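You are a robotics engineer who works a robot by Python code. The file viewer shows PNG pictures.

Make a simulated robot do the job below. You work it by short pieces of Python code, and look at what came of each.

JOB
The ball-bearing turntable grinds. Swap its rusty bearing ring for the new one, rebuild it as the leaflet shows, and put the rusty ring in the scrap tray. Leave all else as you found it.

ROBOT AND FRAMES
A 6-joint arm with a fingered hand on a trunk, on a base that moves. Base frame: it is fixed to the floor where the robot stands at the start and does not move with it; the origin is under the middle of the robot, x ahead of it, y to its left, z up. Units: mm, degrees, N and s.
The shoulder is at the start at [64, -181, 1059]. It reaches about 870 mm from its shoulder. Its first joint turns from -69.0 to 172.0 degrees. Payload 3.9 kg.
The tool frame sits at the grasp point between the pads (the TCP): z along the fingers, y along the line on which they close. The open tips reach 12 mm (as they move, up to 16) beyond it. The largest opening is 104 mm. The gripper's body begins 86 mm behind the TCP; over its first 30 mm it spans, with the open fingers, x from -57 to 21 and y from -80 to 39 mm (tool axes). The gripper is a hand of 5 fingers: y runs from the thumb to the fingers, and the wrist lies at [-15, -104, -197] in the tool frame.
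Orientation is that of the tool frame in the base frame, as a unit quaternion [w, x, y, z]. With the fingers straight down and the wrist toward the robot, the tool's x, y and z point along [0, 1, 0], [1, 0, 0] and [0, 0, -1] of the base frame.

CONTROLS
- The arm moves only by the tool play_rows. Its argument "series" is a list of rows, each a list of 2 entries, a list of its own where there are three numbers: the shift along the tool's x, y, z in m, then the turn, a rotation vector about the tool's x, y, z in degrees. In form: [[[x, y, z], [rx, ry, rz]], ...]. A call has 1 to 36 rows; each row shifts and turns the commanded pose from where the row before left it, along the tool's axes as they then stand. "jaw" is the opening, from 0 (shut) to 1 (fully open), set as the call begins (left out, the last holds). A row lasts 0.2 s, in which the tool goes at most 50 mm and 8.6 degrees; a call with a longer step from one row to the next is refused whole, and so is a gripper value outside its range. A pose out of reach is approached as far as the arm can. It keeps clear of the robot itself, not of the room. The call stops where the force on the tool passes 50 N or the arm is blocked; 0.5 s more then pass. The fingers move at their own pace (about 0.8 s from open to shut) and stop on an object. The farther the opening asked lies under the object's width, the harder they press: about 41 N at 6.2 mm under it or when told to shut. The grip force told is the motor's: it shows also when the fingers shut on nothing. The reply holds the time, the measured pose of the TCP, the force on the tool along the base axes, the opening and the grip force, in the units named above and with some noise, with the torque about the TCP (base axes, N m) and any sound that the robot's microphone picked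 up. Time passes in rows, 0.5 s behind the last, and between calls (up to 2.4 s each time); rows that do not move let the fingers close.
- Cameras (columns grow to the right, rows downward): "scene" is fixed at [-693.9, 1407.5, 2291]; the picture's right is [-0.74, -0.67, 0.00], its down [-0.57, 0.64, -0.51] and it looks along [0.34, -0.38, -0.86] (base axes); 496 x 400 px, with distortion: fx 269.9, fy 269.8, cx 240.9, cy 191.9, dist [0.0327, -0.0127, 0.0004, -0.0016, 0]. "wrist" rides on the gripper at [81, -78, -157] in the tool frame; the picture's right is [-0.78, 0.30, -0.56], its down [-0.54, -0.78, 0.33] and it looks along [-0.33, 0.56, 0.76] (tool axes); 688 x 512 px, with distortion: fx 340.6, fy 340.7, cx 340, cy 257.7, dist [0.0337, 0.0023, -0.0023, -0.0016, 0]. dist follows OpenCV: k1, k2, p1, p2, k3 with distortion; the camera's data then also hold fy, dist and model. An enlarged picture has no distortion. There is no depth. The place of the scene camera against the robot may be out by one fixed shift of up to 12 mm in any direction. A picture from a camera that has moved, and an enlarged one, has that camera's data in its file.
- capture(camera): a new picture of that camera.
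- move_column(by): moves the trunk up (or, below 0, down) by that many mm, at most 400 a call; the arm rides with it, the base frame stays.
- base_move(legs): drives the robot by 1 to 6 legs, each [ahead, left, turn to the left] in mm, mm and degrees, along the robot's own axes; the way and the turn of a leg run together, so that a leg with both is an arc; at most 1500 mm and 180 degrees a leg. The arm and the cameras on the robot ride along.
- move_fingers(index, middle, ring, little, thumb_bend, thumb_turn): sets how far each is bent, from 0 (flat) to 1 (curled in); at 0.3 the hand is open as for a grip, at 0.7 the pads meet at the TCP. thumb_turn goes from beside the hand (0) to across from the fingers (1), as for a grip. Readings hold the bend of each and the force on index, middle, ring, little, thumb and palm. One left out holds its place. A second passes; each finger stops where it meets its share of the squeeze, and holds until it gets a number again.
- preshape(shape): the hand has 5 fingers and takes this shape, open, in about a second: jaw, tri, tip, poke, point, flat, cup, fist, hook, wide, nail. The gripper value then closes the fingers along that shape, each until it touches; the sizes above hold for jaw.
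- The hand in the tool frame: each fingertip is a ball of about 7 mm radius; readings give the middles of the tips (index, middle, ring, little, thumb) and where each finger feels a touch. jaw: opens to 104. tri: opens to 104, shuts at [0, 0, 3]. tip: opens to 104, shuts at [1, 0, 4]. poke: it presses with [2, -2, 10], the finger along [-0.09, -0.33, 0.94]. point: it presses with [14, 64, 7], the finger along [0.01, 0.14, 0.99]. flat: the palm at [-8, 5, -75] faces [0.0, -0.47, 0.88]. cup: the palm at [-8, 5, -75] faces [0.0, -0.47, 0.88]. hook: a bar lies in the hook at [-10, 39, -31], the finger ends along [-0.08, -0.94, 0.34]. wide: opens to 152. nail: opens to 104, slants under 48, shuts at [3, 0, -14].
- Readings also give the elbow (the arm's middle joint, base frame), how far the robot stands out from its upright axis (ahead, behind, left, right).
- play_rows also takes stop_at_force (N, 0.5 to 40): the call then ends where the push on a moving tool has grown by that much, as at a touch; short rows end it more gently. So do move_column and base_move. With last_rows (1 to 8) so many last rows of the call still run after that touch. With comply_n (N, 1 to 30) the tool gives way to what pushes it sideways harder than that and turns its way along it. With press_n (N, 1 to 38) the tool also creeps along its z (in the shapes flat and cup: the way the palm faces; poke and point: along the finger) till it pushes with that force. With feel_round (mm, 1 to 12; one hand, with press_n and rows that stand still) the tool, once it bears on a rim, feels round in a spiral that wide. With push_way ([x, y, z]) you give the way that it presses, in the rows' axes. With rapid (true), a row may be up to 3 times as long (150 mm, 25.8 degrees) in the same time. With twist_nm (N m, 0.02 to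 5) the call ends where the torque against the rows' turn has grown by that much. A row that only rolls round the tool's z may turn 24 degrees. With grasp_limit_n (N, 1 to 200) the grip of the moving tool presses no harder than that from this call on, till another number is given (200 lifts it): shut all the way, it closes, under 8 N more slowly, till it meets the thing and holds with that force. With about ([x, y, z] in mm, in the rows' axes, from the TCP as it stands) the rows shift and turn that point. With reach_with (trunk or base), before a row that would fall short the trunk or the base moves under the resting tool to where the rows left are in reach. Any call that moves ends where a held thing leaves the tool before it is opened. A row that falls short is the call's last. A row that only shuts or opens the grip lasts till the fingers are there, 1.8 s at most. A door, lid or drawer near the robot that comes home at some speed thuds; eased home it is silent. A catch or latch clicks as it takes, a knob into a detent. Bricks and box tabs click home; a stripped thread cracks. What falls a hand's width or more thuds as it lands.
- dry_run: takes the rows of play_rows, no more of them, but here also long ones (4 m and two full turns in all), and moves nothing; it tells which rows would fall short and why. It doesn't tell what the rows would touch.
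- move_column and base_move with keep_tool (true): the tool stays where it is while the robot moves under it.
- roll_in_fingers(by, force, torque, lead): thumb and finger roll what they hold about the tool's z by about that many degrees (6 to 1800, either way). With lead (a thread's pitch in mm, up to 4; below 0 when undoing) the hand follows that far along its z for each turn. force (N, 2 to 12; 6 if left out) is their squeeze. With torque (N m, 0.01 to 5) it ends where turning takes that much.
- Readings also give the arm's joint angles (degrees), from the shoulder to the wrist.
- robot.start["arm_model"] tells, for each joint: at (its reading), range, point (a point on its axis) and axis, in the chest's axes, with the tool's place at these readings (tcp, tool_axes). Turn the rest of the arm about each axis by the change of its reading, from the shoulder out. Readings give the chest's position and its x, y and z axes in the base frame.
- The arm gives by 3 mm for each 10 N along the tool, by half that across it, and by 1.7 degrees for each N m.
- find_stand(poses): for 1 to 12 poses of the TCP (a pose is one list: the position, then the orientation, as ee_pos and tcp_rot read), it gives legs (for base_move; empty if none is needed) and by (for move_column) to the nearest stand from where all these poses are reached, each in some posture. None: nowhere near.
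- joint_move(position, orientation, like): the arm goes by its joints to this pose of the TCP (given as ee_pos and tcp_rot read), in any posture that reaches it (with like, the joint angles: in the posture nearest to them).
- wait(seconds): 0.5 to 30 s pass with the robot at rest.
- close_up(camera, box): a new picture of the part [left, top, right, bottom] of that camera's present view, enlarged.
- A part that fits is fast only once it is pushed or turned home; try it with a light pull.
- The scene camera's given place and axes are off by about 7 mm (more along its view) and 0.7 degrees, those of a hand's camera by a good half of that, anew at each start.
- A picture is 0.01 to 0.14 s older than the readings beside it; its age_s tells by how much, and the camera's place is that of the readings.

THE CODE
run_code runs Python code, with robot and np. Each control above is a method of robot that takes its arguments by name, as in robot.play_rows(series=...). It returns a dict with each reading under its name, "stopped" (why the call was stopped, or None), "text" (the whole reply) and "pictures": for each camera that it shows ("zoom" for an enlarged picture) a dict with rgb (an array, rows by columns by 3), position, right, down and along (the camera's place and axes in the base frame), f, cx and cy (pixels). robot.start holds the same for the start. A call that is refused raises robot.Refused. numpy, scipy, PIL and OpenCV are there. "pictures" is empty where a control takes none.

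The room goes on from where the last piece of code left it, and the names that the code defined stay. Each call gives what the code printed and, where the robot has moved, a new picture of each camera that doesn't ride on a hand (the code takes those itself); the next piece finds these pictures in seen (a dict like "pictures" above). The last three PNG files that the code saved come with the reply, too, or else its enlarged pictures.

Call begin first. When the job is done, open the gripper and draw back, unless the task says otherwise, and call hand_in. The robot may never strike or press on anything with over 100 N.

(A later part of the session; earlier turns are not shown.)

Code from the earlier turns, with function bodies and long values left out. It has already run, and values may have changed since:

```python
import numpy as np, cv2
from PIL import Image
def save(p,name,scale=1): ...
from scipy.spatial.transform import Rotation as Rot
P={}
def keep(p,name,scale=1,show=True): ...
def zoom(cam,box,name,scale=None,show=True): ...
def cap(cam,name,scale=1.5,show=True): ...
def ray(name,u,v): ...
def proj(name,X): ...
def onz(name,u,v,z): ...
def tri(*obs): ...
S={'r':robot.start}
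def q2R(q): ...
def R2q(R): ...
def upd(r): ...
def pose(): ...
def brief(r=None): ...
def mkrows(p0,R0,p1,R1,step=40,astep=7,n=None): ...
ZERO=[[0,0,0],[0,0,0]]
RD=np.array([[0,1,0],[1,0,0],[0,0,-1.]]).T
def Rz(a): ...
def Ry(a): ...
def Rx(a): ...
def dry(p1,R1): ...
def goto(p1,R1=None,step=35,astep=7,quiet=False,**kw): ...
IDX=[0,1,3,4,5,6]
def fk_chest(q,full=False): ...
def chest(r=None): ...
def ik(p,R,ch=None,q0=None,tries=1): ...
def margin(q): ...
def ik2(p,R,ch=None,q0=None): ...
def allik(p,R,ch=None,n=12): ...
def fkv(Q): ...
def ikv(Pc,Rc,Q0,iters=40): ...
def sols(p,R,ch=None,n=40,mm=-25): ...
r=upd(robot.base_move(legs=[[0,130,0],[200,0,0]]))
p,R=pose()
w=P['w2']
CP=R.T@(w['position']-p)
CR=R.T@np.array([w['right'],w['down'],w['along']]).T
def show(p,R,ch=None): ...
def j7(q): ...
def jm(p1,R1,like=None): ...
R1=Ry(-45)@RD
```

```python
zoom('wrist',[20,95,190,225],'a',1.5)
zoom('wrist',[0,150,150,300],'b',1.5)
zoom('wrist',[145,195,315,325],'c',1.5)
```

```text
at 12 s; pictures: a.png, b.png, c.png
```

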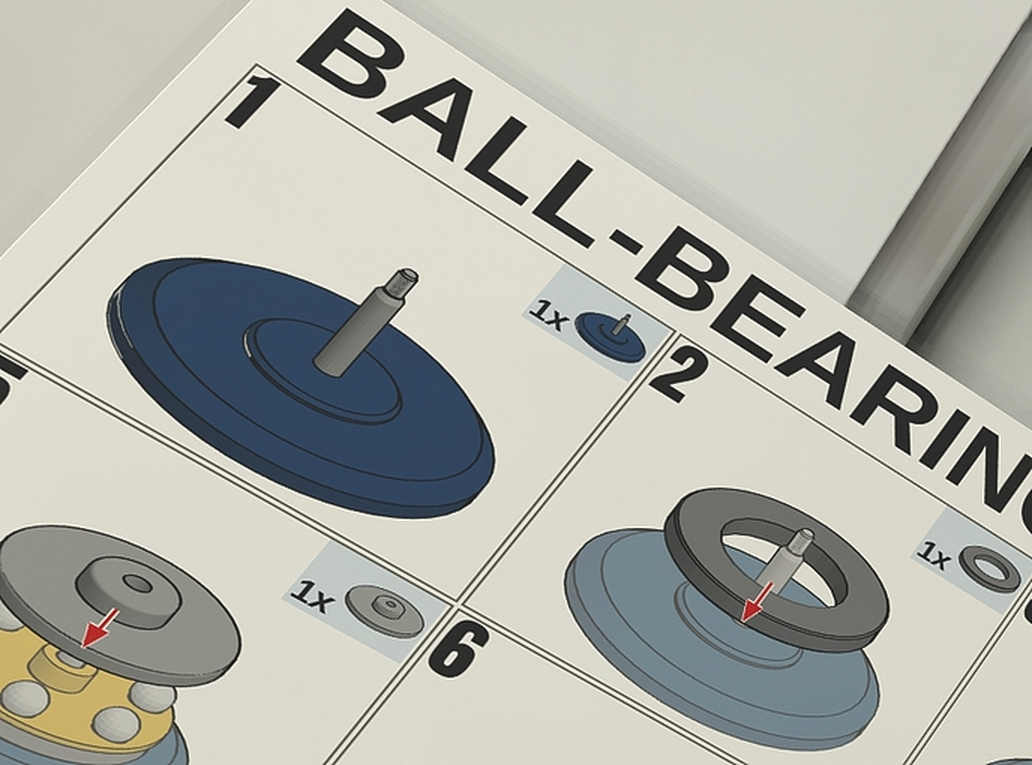

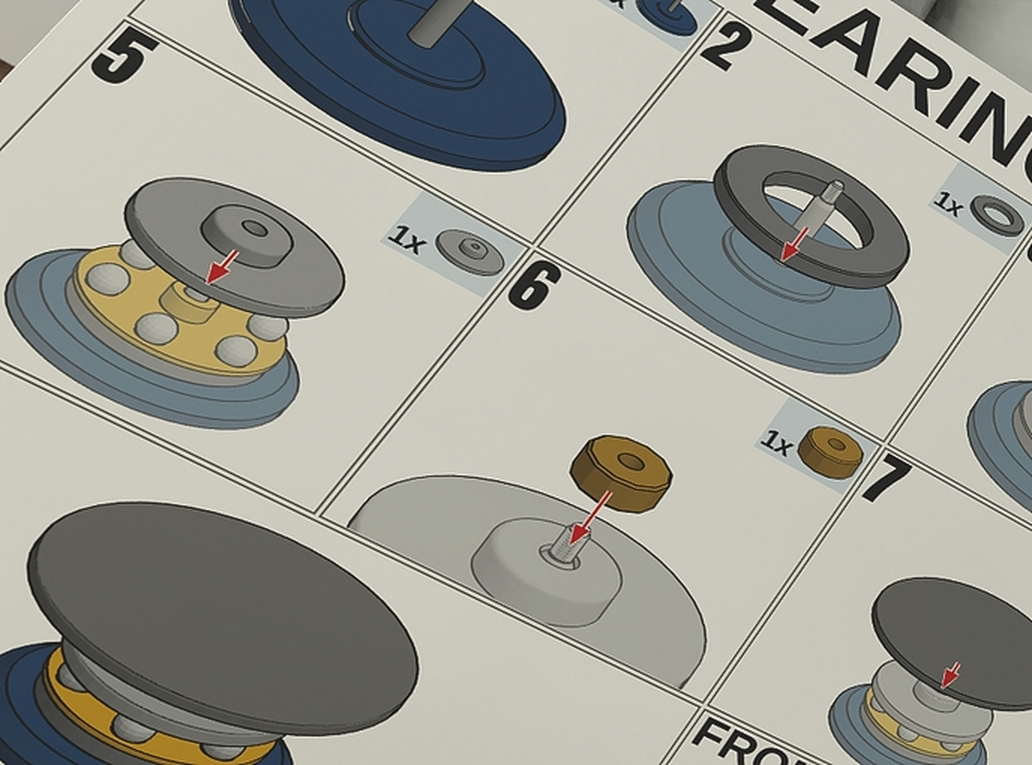

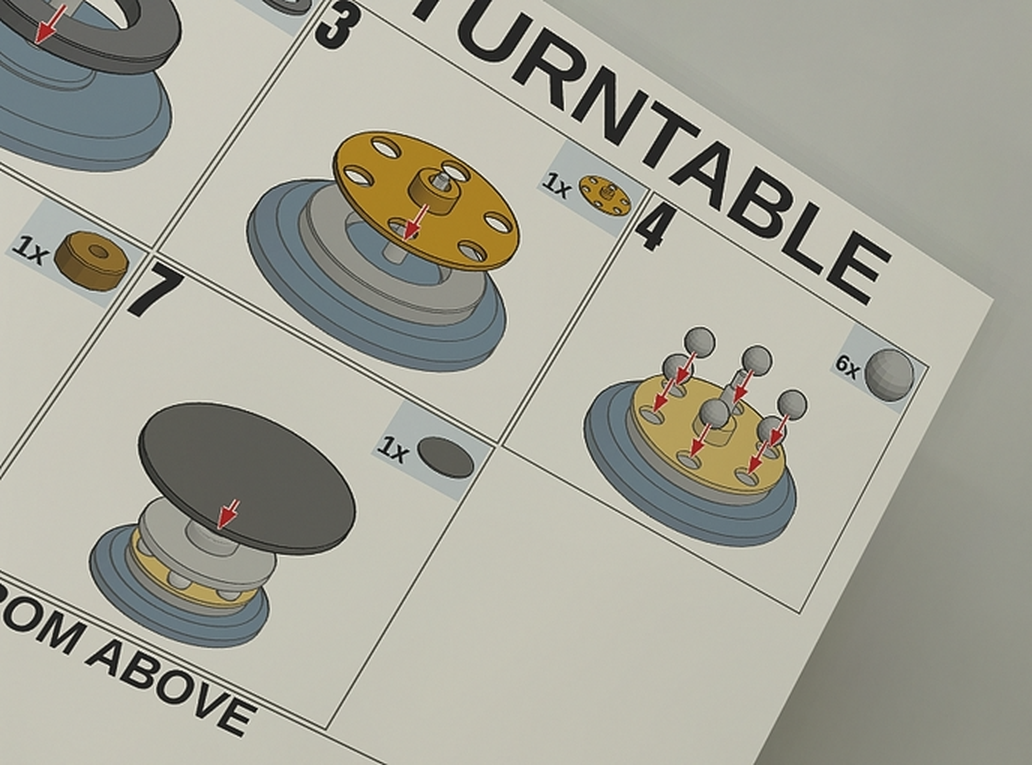

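```python
for pitch in (60,75,90):
  for p1 in ([680,-170,920],[775,-97,858],[775,-97,930]):
    print(pitch,p1); show(p1,Ry(-pitch)@RD)
print('palm up')
for pitch in (75,90):
  for p1 in ([775,-97,858],[775,-97,930]):
    print(pitch,p1); show(p1,Ry(-pitch)@RD@Rz(180))
dry([680,-170,930],Ry(-80)@RD)
```

```text
60 [680, -170, 920]
   [-17.6  44.7 111.9 -90.5 -20.4 131.2] m 32 sv 29 elbow [ 169.4 -285.5  938.9]
   [-19.1  59.2 133.3 131.6  36.4 -82.7] m 11 sv 52 elbow [ 190.5 -337.1 1000.7]
   [-66.7 125.1 114.5 -53.5 -93.2 160.1] m -1 sv 57 elbow [ 422.7 -323.5 1198.8]
60 [775, -97, 858]
   [  2.9   0.3  99.2 -21.8  -0.   22.2] m 23 sv 11 elbow [250.3 -54.7 835.7]
   [  2.7  -0.5 104.2   1.5  -4.8  -2. ] m 22 sv 15 elbow [248.8 -49.7 835.6]
   [   2.1   23.1  108.6  157.7   10.1 -135.2] m 6 sv 30 elbow [ 247.  -182.4  861.9]
60 [775, -97, 930]
   [  5.5  -0.7 114.9   0.4 -18.3  -1. ] m 22 sv 55 elbow [265.  -48.9 836.8]
75 [680, -170, 920]
   [-18.1  33.4 126.2  81.   23.3 -55.2] m 18 sv 23 elbow [ 151.4 -234.9  901.7]
   [ -15.2   41.9  104.1 -124.2  -32.9  162.6] m 9 sv 60 elbow [ 175.2 -273.8  926.1]
75 [775, -97, 858]
   [ 3.6 -0.4 91.9 -0.6 21.6  0.1] m 23 sv 58 elbow [254.1 -50.3 835.9]
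75 [775, -97, 930]
   [  1.8  16.5 116.6 108.3   7.3 -93.4] m 27 sv 15 elbow [ 244.5 -146.6  848.9]
   [  2.7   2.5 113.1  40.4   1.5 -38.1] m 26 sv 11 elbow [249.2 -67.3 835.9]
   [  4.   -0.5 104.8  -1.7   8.3   1.2] m 22 sv 27 elbow [256.3 -49.7 836.1]
   [   4.1   22.2   98.3 -146.9  -15.5  168.5] m 4 sv 44 elbow [ 257.6 -177.6  860.6]
90 [680, -170, 920]
   [-10.5  14.8 105.9  19.5  37.4  -6.6] m 38 sv 61 elbow [ 175.7 -137.4  851.3]
   [  -9.7   34.8   94.1 -143.2  -48.5  176.9] m -5 sv 80 elbow [ 192.1 -241.8  897.2]
90 [775, -97, 858]
   [ 9.  -0.3 75.3 -0.3 47.7 -0.1] m 23 sv 74 elbow [285.4 -50.8 839.4]
90 [775, -97, 930]
   [ 6.9 -0.4 91.5 -0.5 33.7  0.1] m 23 sv 81 elbow [273.4 -50.3 837.7]
palm up
75 [775, -97, 858]
   [  20.8   19.8  107.6 -161.7   84.4    5.9] m 2 sv 89 elbow [ 345.8 -164.7  875.8]
75 [775, -97, 930]
   [  28.5   21.7  112.2 -158.9   96.1    8. ] m 5 sv 83 elbow [ 382.4 -175.   897.2]
   [  28.5   -8.1  115.    -8.  -100.1  176.5] m -4 sv 79 elbow [390.3  -6.  878.7]
90 [775, -97, 858]
   [  11.7   20.8  110.2 -164.    62.9    7.9] m 0 sv 86 elbow [ 298.4 -170.3  863.7]
   [ 11.7  -7.7 112.4  -5.8 -65.9 176.7] m -5 sv 88 elbow [300.2  -8.5 845.2]
90 [775, -97, 930]
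   [  18.4   24.   116.8 -161.1   75.4   10.9] m 3 sv 82 elbow [ 331.7 -187.2  880.2]
   [ 18.4  -9.  119.4  -7.  -79.4 175.5] m -4 sv 81 elbow [337.3  -1.2 856.3]
would fall short: row 4 (row 4: joint 1 at its end (1 is at the shoulder); short by 42.0 mm and 8.0 degrees; another posture of the arm reaches the last pose; with reach_with the robot looks for a place from which the rows are in reach)
fingertips at the last pose, as now bent (base frame): [[692.0, -163.0, 987.0], [694.0, -180.0, 988.0], [690.0, -197.0, 989.0], [671.0, -212.0, 990.0], [671.0, -170.0, 872.0]]
at 12 s; pictures: scene
```

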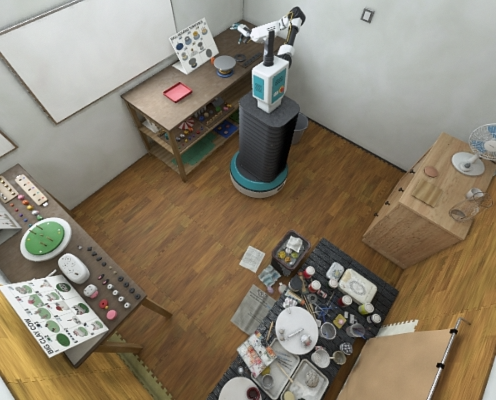

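```python
R1=Ry(-80)@RD
show([690,-130,990],R1)
try: jm([690,-130,990],R1,[-5,10,115,20,15,-6])
except robot.Refused as e: print(e)
cap('wrist','w4')
```

```text
[ -10.2   36.7  112.3 -118.6  -27.2  150.4] m 22 sv 53 elbow [ 191.5 -250.6  903.7]
   [-13.   34.  134.6 101.2  23.8 -76.7] m 9 sv 31 elbow [ 175.9 -238.   897.5]
it found no way there; nothing moved
at 12 s; pictures: scene, w4.png
```

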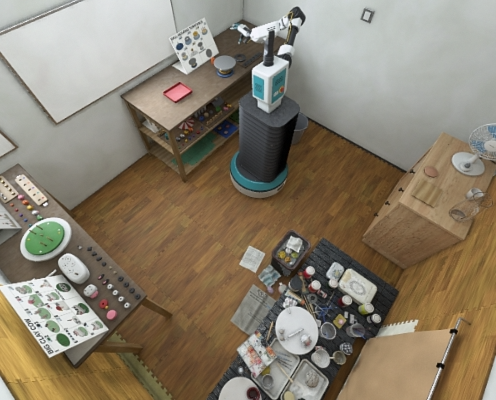

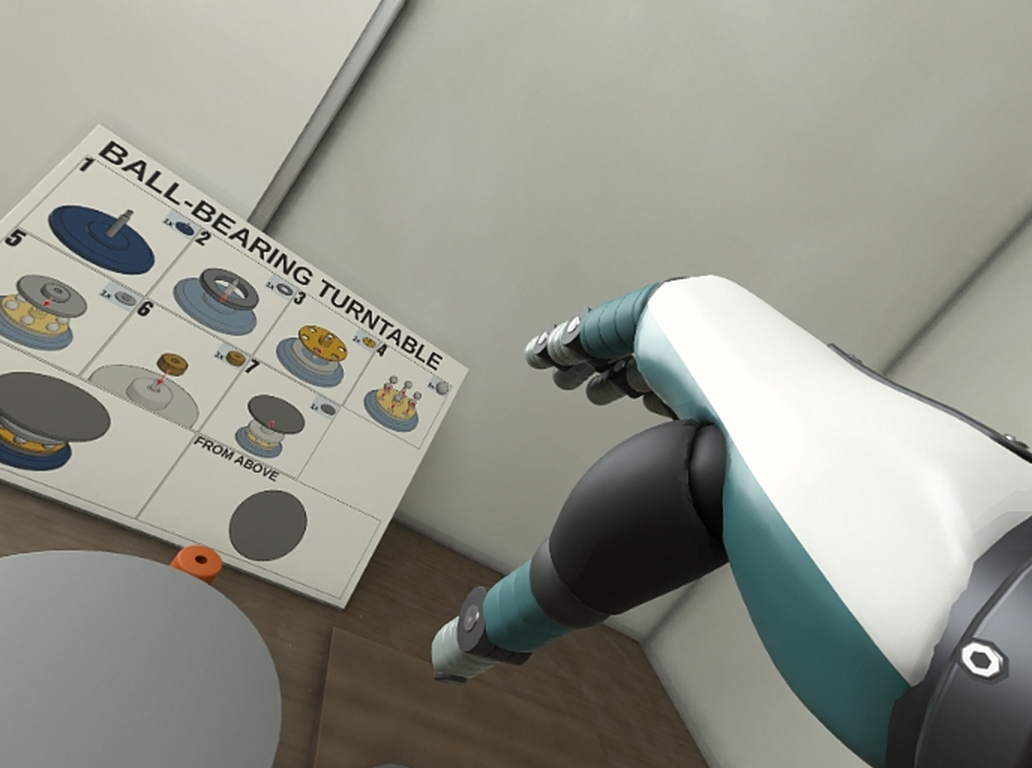

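```python
R1=Ry(-20)@RD
show([850,-150,1050],R1)
try: jm([850,-150,1050],R1,[48,10,95,5,-85,5])
except robot.Refused as e: print(e)
cap('wrist','w4')
```

```text
[ 51.4   9.4  99.8   9.2 -89.    1.5] m 26 sv 94 elbow [ 489.5 -106.8  963.6]
   [-33.5 149.6  93.8 -18.3  -9.1 167.8] m -3 sv 11 elbow [ 434.  -220.2 1372. ]
it found no way there; nothing moved
at 12 s; pictures: scene, w4.png
```

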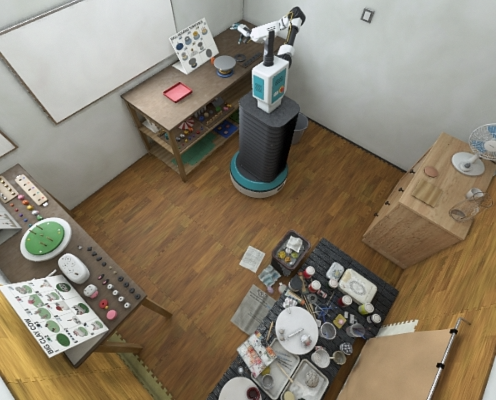

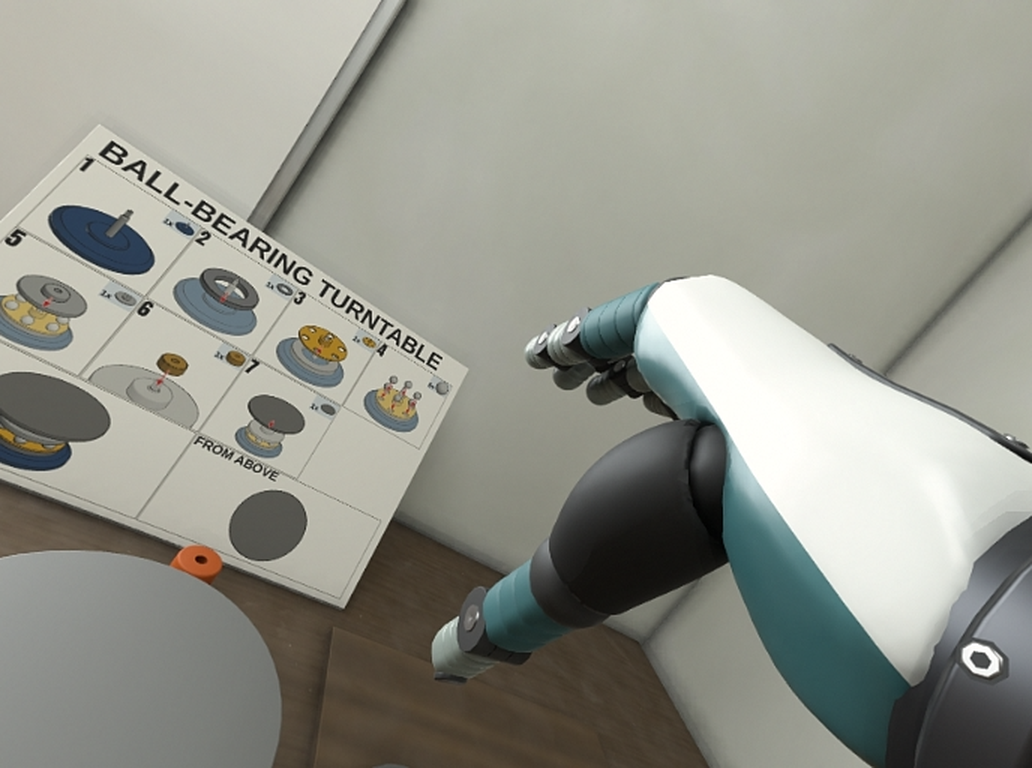

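```python
def q6(): return np.array(S['r']['joint angles'])[IDX]
def fkw(q,ch=None):
    cp,cR=ch or chest(); p,R,A,O=fkv(np.array([q],float)); return cR@p[0]+cp,cR@R[0],(cR@O[0].T).T+cp
qa=q6();qb=np.array([51.4,9.4,99.8,9.2,-89,1.5])
print(fkw(qa)[0],pose()[0])
for s in np.linspace(0,1,11):
    q=qa+(qb-qa)*s;p,R,O=fkw(q);print(round(s,1),q,p,np.round(R[:,2]*10),'elbow',O[2],'wrist',O[4])
```

```text
[ 788.7 -178.3 1081.8] [ 790.4 -181.1 1079.8]
0.0 [-25.7 123.5 114.8 -29.2 -41.8 148.3] [ 788.7 -178.3 1081.8] [ 7. -0. -7.] elbow [ 351.6 -328.8 1309.1] wrist [ 575.1 -193.  1146.7]
0.1 [-18.  112.1 113.3 -25.4 -46.5 133.6] [ 789.3 -259.  1138.8] [ 8. -2. -6.] elbow [ 308.8 -359.5 1270.2] wrist [ 569.2 -230.5 1167.9]
0.2 [-10.3 100.7 111.8 -21.5 -51.2 118.9] [ 772.8 -336.3 1171.2] [ 8. -3. -5.] elbow [ 277.6 -378.  1218.7] wrist [ 561.3 -263.6 1179. ]
0.3 [ -2.6  89.3 110.3 -17.7 -56.  104.3] [ 749.2 -401.3 1175.7] [ 7. -5. -5.] elbow [ 261.6 -383.7 1159.3] wrist [ 555.1 -290.  1180.5]
0.4 [  5.1  77.9 108.8 -13.8 -60.7  89.6] [ 729.  -445.9 1154.9] [ 6. -6. -5.] elbow [ 262.5 -376.3 1097.9] wrist [ 554.2 -307.7 1174.4]
0.5 [ 12.8  66.5 107.3 -10.  -65.4  74.9] [ 720.9 -464.1 1117. ] [ 5. -5. -6.] elbow [ 280.1 -356.2 1040.5] wrist [ 561.  -314.8 1164.1]
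0.6 [ 20.6  55.  105.8  -6.2 -70.1  60.2] [ 729.1 -452.5 1073.4] [ 5. -5. -8.] elbow [ 312.  -324.   992.7] wrist [ 576.5 -310.1 1153.9]
0.7 [ 28.3  43.6 104.3  -2.3 -74.8  45.5] [ 753.  -411.3 1036.5] [ 4. -3. -8.] elbow [ 354.4 -281.2  959.1] wrist [ 600.  -292.7 1148.7]
0.8 [ 36.   32.2 102.8   1.5 -79.6  30.9] [ 787.1 -343.5 1016.8] [ 4. -2. -9.] elbow [ 402.1 -229.3  942.7] wrist [ 628.9 -262.3 1152.7]
0.9 [ 43.7  20.8 101.3   5.4 -84.3  16.2] [ 822.7 -254.3 1020.9] [ 3. -1. -9.] elbow [ 449.1 -170.5  944.5] wrist [ 658.8 -219.4 1169.2]
1.0 [ 51.4   9.4  99.8   9.2 -89.    1.5] [ 849.9 -150.5 1050.2] [ 3. -0. -9.] elbow [ 489.5 -107.   963.7] wrist [ 684.3 -165.2 1199.9]
at 12 s; pictures: none, as the robot has not moved
```

```python
def jpath(qb,ss=(1/3,2/3,1)):
    qa=q6();ch=chest()
    for s in ss:
        q=qa+(np.array(qb)-qa)*s;p,R,O=fkw(q,ch);print('want',q)
        jm(p,R,q)
try: jpath(qb,(0.35,0.7,1))
except robot.Refused as e: print(e)
cap('wrist','w4')
```

```text
want [  1.3  83.6 109.5 -15.8 -58.3  96.9]
it found no way there; nothing moved
at 12 s; pictures: scene, w4.png
```

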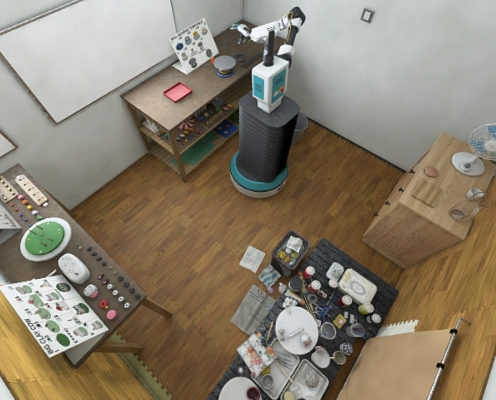

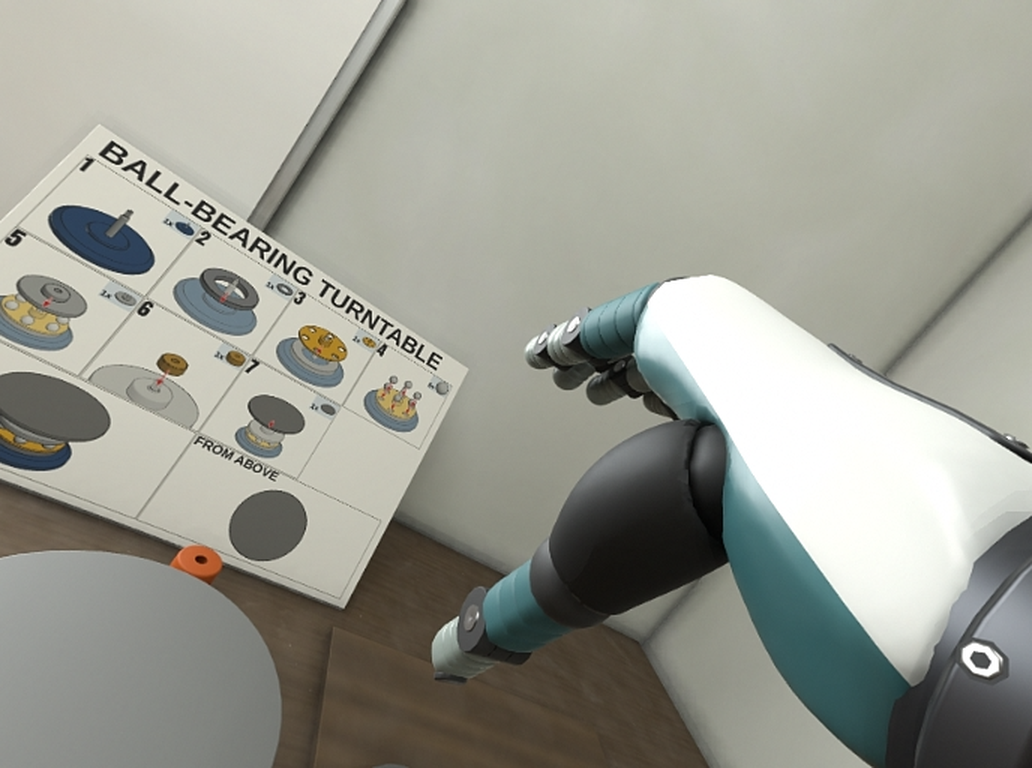

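```python
def jrows(qa,qb,n,ch=None):
    ch=ch or chest(); rows=[]
    ps=[fkw(qa+(np.array(qb)-qa)*s,ch) for s in np.linspace(0,1,n+1)]
    for (p0,R0,_),(p1,R1,_) in zip(ps[:-1],ps[1:]): rows+=mkrows(p0,R0,p1,R1,n=1)
    return rows
rows=jrows(qa,qb,30)
print(max(np.linalg.norm(r[0]) for r in rows),max(np.linalg.norm(r[1]) for r in rows))
print(robot.dry_run(series=rows)['text'])
for s in np.linspace(0,1,21):
    q=qa+(qb-qa)*s;p,R,A,O=fkv(q[None]);J=np.concatenate([np.cross(A,p[:,None]-O),200*A],2)[0]
    print(round(s,2),round(np.linalg.det(J)/1e12,2),round(np.linalg.svd(J)[1][-1]),end=' | ')
```

```text
0.03869613596887048 6.292094602131762
every row is in reach
fingertips at the last pose, as now bent (base frame): [[907.0, -146.0, 1065.0], [908.0, -163.0, 1064.0], [907.0, -180.0, 1068.0], [898.0, -195.0, 1085.0], [796.0, -152.0, 1026.0]]
0.0 77.12 63 | 0.05 76.22 65 | 0.1 73.12 61 | 0.15 67.67 53 | 0.2 59.8 44 | 0.25 49.49 35 | 0.3 36.79 25 | 0.35 21.8 14 | 0.4 4.7 3 | 0.45 -14.28 9 | 0.5 -34.86 20 | 0.55 -56.68 32 | 0.6 -79.36 43 | 0.65 -102.48 54 | 0.7 -125.58 63 | 0.75 -148.22 72 | 0.8 -169.93 78 | 0.85 -190.24 84 | 0.9 -208.73 88 | 0.95 -225.0 92 | 1.0 -238.69 94 |
at 12 s; pictures: scene
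```

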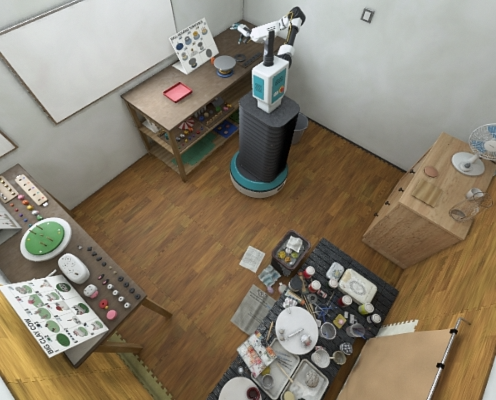

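```python
ch0=chest()
r=upd(robot.play_rows(series=jrows(qa,qa+(qb-qa)*0.27,9)));brief();print(r['joint angles'],qa+(qb-qa)*0.27)
for s in (0.6,0.7,0.8):
    q=qa+(qb-qa)*s;p,R,O=fkw(q);print('want',q)
    try:
        jm(p,R,q);break
    except robot.Refused as e: print(e)
```

```text
t 14.9 pos [757.3, -386.8, 1173.0] q [0.438, 0.749, 0.429, 0.251] F [-0.6, -0.1, 0.0] T [-0.02, 0.0, 0.02] w 103.8 gf 0.1 ff [0.0, 0.0, 0.0, 0.1, 0.1, 0.1]  
[-4.3, 92.0, 0.0, 111.0, -18.5, -54.2, 107.5] [ -4.9  92.7 110.8 -18.8 -54.5 108.7]
want [ 20.6  55.  105.8  -6.2 -70.1  60.2]
t 16.9 pos [727.6, -451.8, 1073.8] q [0.319, 0.876, 0.332, 0.14] F [0.1, -0.1, 0.0] T [0.02, 0.01, -0.01] w 103.8 gf 0.1 ff [0.0, 0.0, 0.0, 0.0, 0.1, 0.1]  
[-13.2, 97.9, 0.0, 109.6, 5.7, -65.6, 108.2] [275.7, -380.7, 1199.2] [194.0, 125.0, 1169.9]
at 17 s; pictures: scene
```

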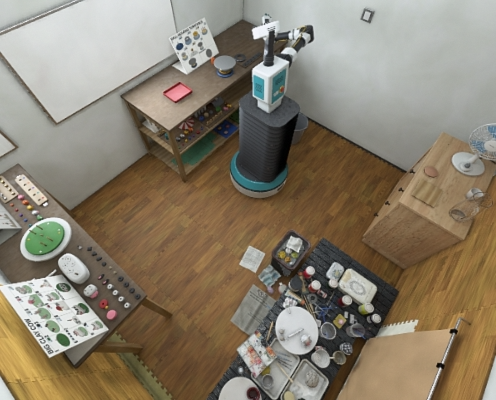

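```python
for s in (1.0,0.9,0.8):
    q=qa+(qb-qa)*s;p,R,O=fkw(q);print('want',q,p); show(p,R)
    try:
        jm(p,R,q);break
    except robot.Refused as e: print(e)
```

```text
want [ 51.4   9.4  99.8   9.2 -89.    1.5] [ 849.  -150.5 1050. ]
   [ 51.4   9.4  99.8   9.2 -89.    1.5] m 26 sv 94 elbow [ 488.6 -106.9  963.4]
   [-33.5 149.6  93.9 -17.8  -9.1 167.2] m -3 sv 11 elbow [ 432.7 -220.8 1371.5]
it found no way there; nothing moved
want [ 43.7  20.8 101.3   5.4 -84.3  16.2] [ 821.8 -254.3 1020.5]
   [ 43.7  20.8 101.3   5.4 -84.3  16.2] m 31 sv 88 elbow [ 448.2 -170.4  944.1]
   [-32.8 136.7 103.8  17.1 -27.8 131.7] m 10 sv 59 elbow [ 402.9 -279.9 1339. ]
   [  44.1   42.1   94.5 -153.7   77.4 -162.9] m 9 sv 87 elbow [ 409.5 -274.6  994.9]
t 19.0 pos [822.4, -254.5, 1020.6] q [0.139, 0.797, 0.578, 0.109] F [-0.3, -0.1, 0.1] T [-0.03, 0.01, 0.02] w 103.8 gf 0.1 ff [0.1, 0.1, 0.1, 0.0, 0.0, 0.0]  
[-31.9, 136.7, 0.0, 105.0, 17.9, -28.6, 130.7] [399.4, -278.3, 1339.6] [196.7, 125.5, 1169.1]
at 19 s; pictures: scene
```

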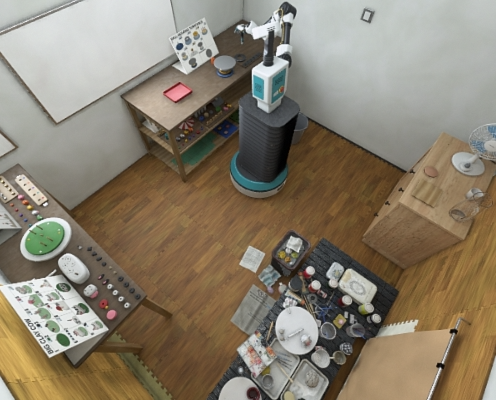

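```python
def pathdev(qa,qb):
    ps=np.array([fkw(np.array(qa)+(np.array(qb)-np.array(qa))*s)[0] for s in np.linspace(0,1,21)])
    a,b=ps[0],ps[-1];d=(b-a);L=np.linalg.norm(d);t=np.clip((ps-a)@d/max(L*L,1e-6),0,1)
    return round(np.linalg.norm(ps-(a+t[:,None]*d),axis=1).max()),round(min(a[2],b[2])-ps[:,2].min())
print(pathdev([-13.2,97.9,109.6,5.7,-65.6,108.2],qb))
print(pathdev([-4.3,92,111,-18.5,-54.2,107.5],[20.6,55,105.8,-6.2,-70.1,60.2]))
print(pathdev(qa,[1.3,83.6,109.5,-15.8,-58.3,96.9]))
for p1,R1 in (([849,-150,1050],Ry(-20)@RD),([848,-97,900],RD),([848,-200,900],RD),([775,-97,900],Ry(-90)@RD),([850,-300,850],RD)):
    print(p1); show(p1,R1); dry(p1,R1); print(robot.find_stand(poses=[list(p1)+R2q(R1)])['text'])
import inspect
try: print(inspect.getsource(type(robot))[:3000])
except Exception as e: print(e)
```

```text
(95, 75)
(43, 0)
(39, 0)
[849, -150, 1050]
   [ 51.2   9.5 100.5   9.4 -89.5   1.7] m 26 sv 93 elbow [ 490.4 -107.4  961.8]
   [-33.  149.1  95.  -15.8  -9.7 164.8] m -2 sv 13 elbow [ 432.9 -222.5 1371.4]
would fall short: row 2 (row 2: joint 2 at its end (1 is at the shoulder); short by 15.0 mm and 2.0 degrees; another posture of the arm reaches the last pose; with reach_with the robot looks for a place from which the rows are in reach)
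fingertips at the last pose, as now bent (base frame): [[904.0, -144.0, 1067.0], [905.0, -161.0, 1067.0], [904.0, -178.0, 1070.0], [895.0, -193.0, 1088.0], [793.0, -150.0, 1028.0]]
legs: []
by: 0.0
[848, -97, 900]
   [ 47.8  -0.4  83.3  -0.3 -89.    0. ] m 23 sv 110 elbow [480.8 -50.5 943.5]
   [  48.    16.9   79.6 -163.1   86.   176.9] m -5 sv 109 elbow [ 471.8 -149.   954.9]
would fall short: row 2, 3, 4 (row 2: joint 2 at its end (1 is at the shoulder); short by 21.0 mm and 3.0 degrees; another posture of the arm reaches the last pose; with reach_with the robot looks for a place from which the rows are in reach)
fingertips at the last pose, as now bent (base frame): [[905.0, -91.0, 897.0], [907.0, -108.0, 896.0], [907.0, -125.0, 900.0], [904.0, -140.0, 919.0], [788.0, -97.0, 898.0]]
legs: []
by: 0.0
[848, -200, 900]
   [ 48.9  14.   79.6  14.  -86.7  -2.5] m 28 sv 101 elbow [ 478.1 -132.8  955.3]
   [  49.6   28.9   70.1 -150.9   80.   170.4] m 2 sv 96 elbow [ 458.7 -212.3  980.5]
would fall short: row 3 (row 3: joint 2 at its end (1 is at the shoulder); short by 34.0 mm and 7.0 degrees; another posture of the arm reaches the last pose; with reach_with the robot looks for a place from which the rows are in reach)
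fingertips at the last pose, as now bent (base frame): [[906.0, -193.0, 897.0], [907.0, -210.0, 896.0], [907.0, -227.0, 900.0], [905.0, -243.0, 919.0], [789.0, -200.0, 898.0]]
legs: []
by: -100.0
[775, -97, 900]
   [ 7.1 -0.3 85.9 -0.4 39.1  0. ] m 23 sv 80 elbow [275.9 -50.4 836.7]
   [   7.3   17.6   82.6 -165.1  -41.9 -176.6] m -5 sv 82 elbow [ 276.5 -152.6  852.4]
would fall short: row 5, 6, 7, 8 (row 5: joint 2, 6 at its end (1 is at the shoulder); short by 7.0 mm and 2.0 degrees; another posture of the arm reaches the last pose; with reach_with the robot looks for a place from which the rows are in reach)
fingertips at the last pose, as now bent (base frame): [[777.0, -91.0, 958.0], [778.0, -108.0, 959.0], [774.0, -125.0, 959.0], [755.0, -140.0, 957.0], [777.0, -97.0, 841.0]]
legs: []
by: 0.0
[850, -300, 850]
   [ 50.   24.3  64.1  25.  -74.3 -10.8] m 41 sv 76 elbow [ 468.5 -188.7  974. ]
   [  51.5   35.4   49.6 -141.5   66.7  155.8] m 16 sv 70 elbow [ 450.2 -244.3 1002. ]
   [-64.8 145.8  70.6  60.5  10.8  86.8] m 1 sv 9 elbow [ 501.3 -238.8 1232.6]
would fall short: row 2, 3 (row 2: the arm can't take that pose from this posture; short by 30.0 mm and 5.0 degrees; another posture of the arm reaches the last pose; with reach_with the robot looks for a place from which the rows are in reach)
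fingertips at the last pose, as now bent (base frame): [[908.0, -293.0, 847.0], [909.0, -310.0, 846.0], [909.0, -327.0, 850.0], [907.0, -342.0, 869.0], [791.0, -299.0, 848.0]]
legs: [[75.0, -75.0, 0.0]]
by: 0.0
class Robot:
    Refused = Refused

    def __init__(self):
        self._n = 0

    def _answer(self):
            nap()
        SLEPT[0] = 0.0
            got = json.load(f)
        self._n += 1
        if "refused" in got:
        return got

    def __getattr__(self, name):
        if name[0] == "_":

        def call(**given):

        return call
at 19 s; pictures: scene
```

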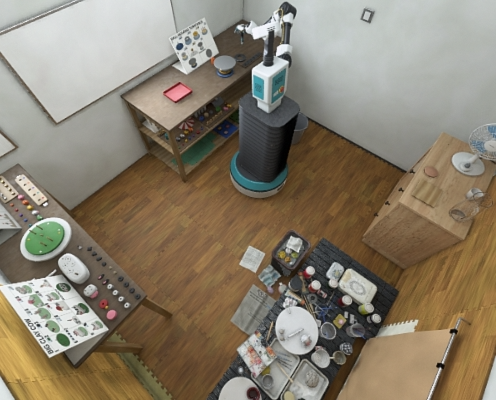

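```python
qm=np.array([-13.2,97.9,109.6,5.7,-65.6,108.2])
for p1,R1 in (([848,-200,980],RD),([880,-250,980],RD),([848,-150,980],RD),([800,-200,960],RD),([900,-300,1000],RD),([900,-400,1000],RD),([900,-400,1000],Rz(-30)@RD)):
    o=sols(p1,R1,mm=-5); print(p1,len(o),o[0][0],pathdev(q6(),o[0][0]),pathdev(qm,o[0][0]),[x[0][:2] for x in o[1:]])
```

```text
[848, -200, 980] 3 [ 57.1  14.3  81.   13.9 -96.3  -2.3] (338, 40) (127, 47) [array([57.8, 29.4]), array([-44.9, 149.5])]
[880, -250, 980] 3 [ 64.8  18.   64.4  16.6 -88.2  -7.7] (398, 40) (143, 46) [array([65.7, 30.6]), array([-52.6, 148.5])]
[848, -150, 980] 2 [ 56.4   7.4  83.7   7.2 -98.   -0.9] (323, 52) (134, 58) [array([56.8, 23.9])]
[800, -200, 960] 4 [  47.2   17.7   95.6   17.9 -100.4    1.7] (291, 26) (121, 31) [array([-40. , 144.1]), array([-38. , 146.5]), array([47.9, 35. ])]
[900, -300, 1000] 3 [ 76.7  20.8  44.1  17.3 -81.  -15. ] (475, 50) (184, 57) [array([78.3, 31.8]), array([-60.5, 147.5])]
Traceback (most recent call last):
  File "code22", line 4, in <module>
    o=sols(p1,R1,mm=-5); print(p1,len(o),o[0][0],pathdev(q6(),o[0][0]),pathdev(qm,o[0][0]),[x[0][:2] for x in o[1:]])
                                         ~^^^
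IndexError: list index out of range
at 19 s; pictures: none, as the robot has not moved
```

```python
cap('wrist','w5')
p,R,O=fkw(qm); jm(p,R,qm)
p1=[835,-215,950];o=sols(p1,RD,mm=-5);print([x[0] for x in o],pathdev(q6(),o[0][0]))
try: jm(p1,RD,o[0][0])
except robot.Refused as e: print(e)
cap('wrist','w6')
```

```text
t 21.1 pos [727.8, -448.8, 1074.7] q [0.32, 0.876, 0.332, 0.139] F [-0.3, 0.5, 0.6] T [0.01, 0.03, 0.01] w 103.8 gf 0.0 ff [0.0, 0.0, 0.0, 0.1, 0.1, 0.1]  
[-13.0, 98.2, 0.0, 110.3, 5.9, -66.3, 108.2] [278.8, -380.2, 1203.9] [194.8, 123.6, 1170.2]
[array([ 52. ,  16.8,  83.6,  16.5, -93.8,  -1.9]), array([  52.7,   31.9,   73.1, -148.7,   86.3,  171.1]), array([-46.9, 146.8,  79.2,  -2.9,  11.7, 149.6])] (134, 31)
t 25.0 pos [835.0, -213.1, 949.7] q [-0.002, 0.708, 0.706, 0.001] F [0.0, -0.3, 0.2] T [-0.05, -0.01, 0.0] w 103.8 gf 0.0 ff [0.1, 0.0, 0.0, 0.0, 0.0, 0.0]  
[51.9, 16.8, 0.0, 84.5, 16.6, -94.6, -1.4] [485.6, -147.1, 973.4] [195.9, 124.5, 1169.3]
at 25 s; pictures: scene, w5.png, w6.png
```

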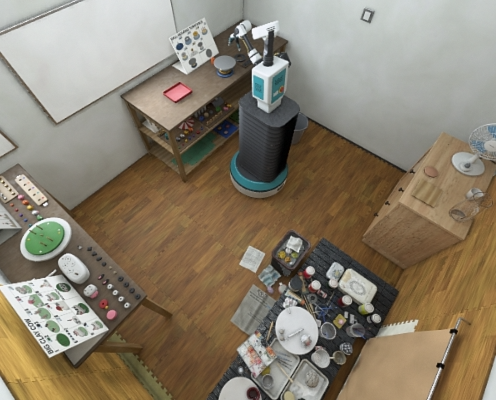

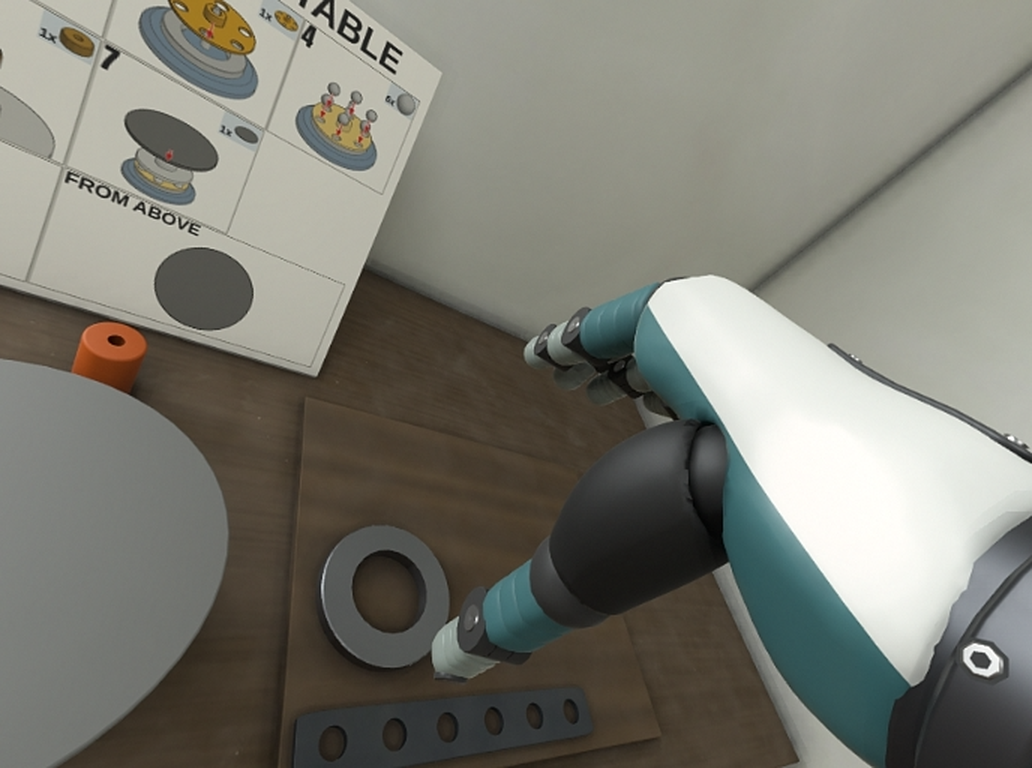

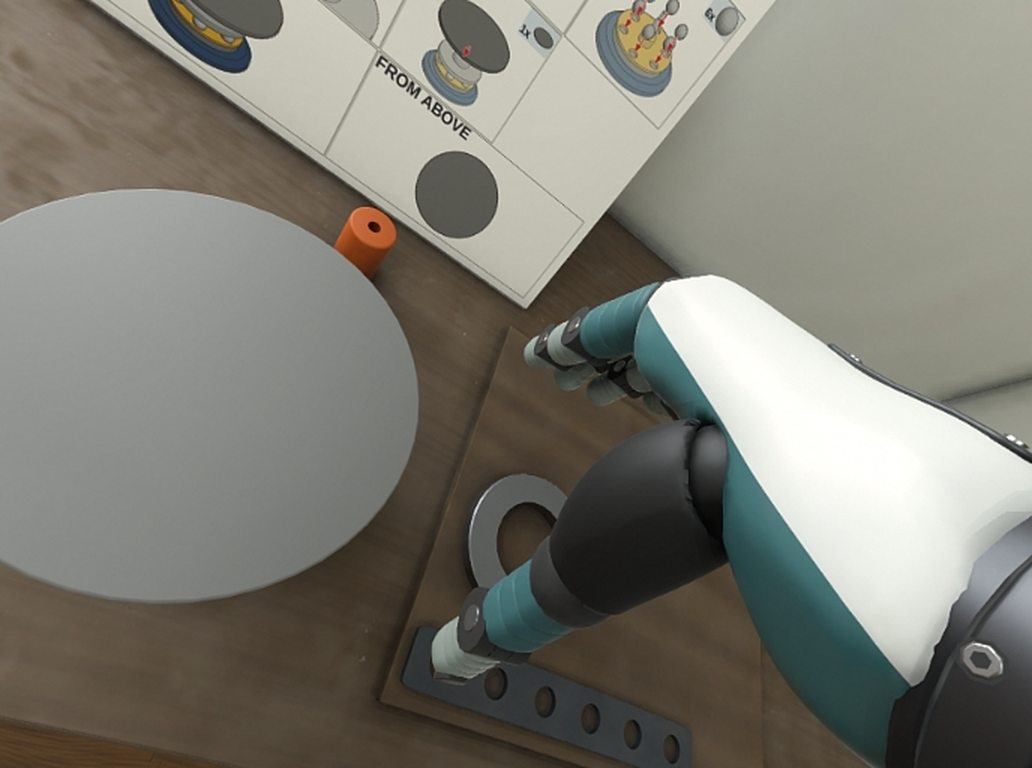

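```python
def track(p1,R1,n=8):
    # follow own IK along the straight path, give the least margin and least singular value
    p0,R0=pose();cp,cR=chest();q=q6()[None];rv=Rot.from_matrix(R0.T@R1).as_rotvec();mm=99;ss=999;ee=0
    for s in np.linspace(0,1,n+1)[1:]:
        p=p0+(np.array(p1)-p0)*s;R=R0@Rot.from_rotvec(rv*s).as_matrix()
        q,e,m,sv,O=ikv((cR.T@(p-cp))[None],(cR.T@R)[None],q,15);mm=min(mm,m[0]);ss=min(ss,sv[0]);ee=max(ee,e[0])
    return round(mm),round(ss),round(ee,1),q[0]
def safe(p1,R1=None,mmin=3,**kw):
    if R1 is None: R1=pose()[1]
    t=track(p1,R1)
    if t[0]<mmin or t[2]>1: raise RuntimeError(f'not reachable {p1} {t}')
    return goto(p1,R1,**kw)
def still(n=2,**kw): return upd(robot.play_rows(series=[ZERO]*n,**kw))
views=[([800,-300,950],RD),([820,-330,950],Rz(20)@RD),([860,-200,980],Rz(30)@RD),([790,-150,970],Rz(15)@RD),([800,-60,960],Rz(-10)@RD),([780,-120,960],Rz(-30)@RD),([760,-260,930],Rz(-20)@RD),([790,-280,920],Ry(-20)@RD),([780,-230,930],Rx(20)@RD),([850,-300,930],Rx(20)@Ry(10)@RD),([780,-150,960],Rx(-15)@RD)]
CAL=[]
for i,(p1,R1) in enumerate(views):
    t=track(p1,R1);print(i,t)
    if t[0]<4 or t[2]>1 or t[1]<30: continue
    goto(p1,R1,quiet=True);still(2);cap('wrist',f'c{i}',1,False);CAL.append(f'c{i}');print(S['r']['ee_pos'],S['r']['stopped'])
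ims=[P[n]['rgb'] for n in CAL]
while len(ims)%3: ims.append(ims[0]*0)
Image.fromarray(np.vstack([np.hstack(ims[i:i+3]) for i in range(0,len(ims),3)])).resize((1548,384*len(ims)//3)).save('a.png')
```

```text
0 (21, 81, np.float64(0.0), array([ 47.6,  31.4,  85.8,  31.3, -91.9,  -2.2]))
[801.3, -301.9, 949.9] None
1 (24, 62, np.float64(0.0), array([ 58.8,  33.8,  65.5,  43.4, -90.5, -29.7]))
[818.8, -331.1, 951.1] None
2 (18, 65, np.float64(0.0), array([ 64.4,  19. ,  67.8,  34.5, -96.9, -30.1]))
[859.0, -198.9, 979.6] None
3 (10, 81, np.float64(0.0), array([  47.7,   14.8,   99.7,   24.6, -105.3,   -7. ]))
[790.8, -149.6, 970.3] None
4 (9, 86, np.float64(0.0), array([  47.6,  -10.1,   96. ,  -16.3, -101.6,    5.7]))
[799.8, -60.0, 960.1] None
5 (11, 99, np.float64(0.0), array([  46.4,   -5.2,   97.1,  -23.3, -104.3,   19.5]))
[781.9, -120.8, 959.1] None
6 (11, 78, np.float64(0.0), array([ 37.4,  24.9, 101.4,  13.2, -98.1,  19.4]))
[759.8, -259.8, 931.6] None
7 (20, 76, np.float64(0.0), array([ 23.5,  39.2, 104. ,  33.8, -62.7,   9.8]))
[789.6, -281.7, 918.9] None
8 (27, 77, np.float64(0.0), array([ 38.5,  36. ,  94.3,  51.7, -87.5,  14.2]))
[780.3, -228.5, 929.3] None
9 (23, 12, np.float64(0.0), array([ 79.4,  27.2,  26.6,  35.2, -84.5, -18.2]))
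10 (12, 80, np.float64(0.0), array([  44.9,   -0.1,  100.5,  -12.3, -102.1,  -11.8]))
[778.6, -150.0, 961.1] None
at 45 s; pictures: scene, a.png
```

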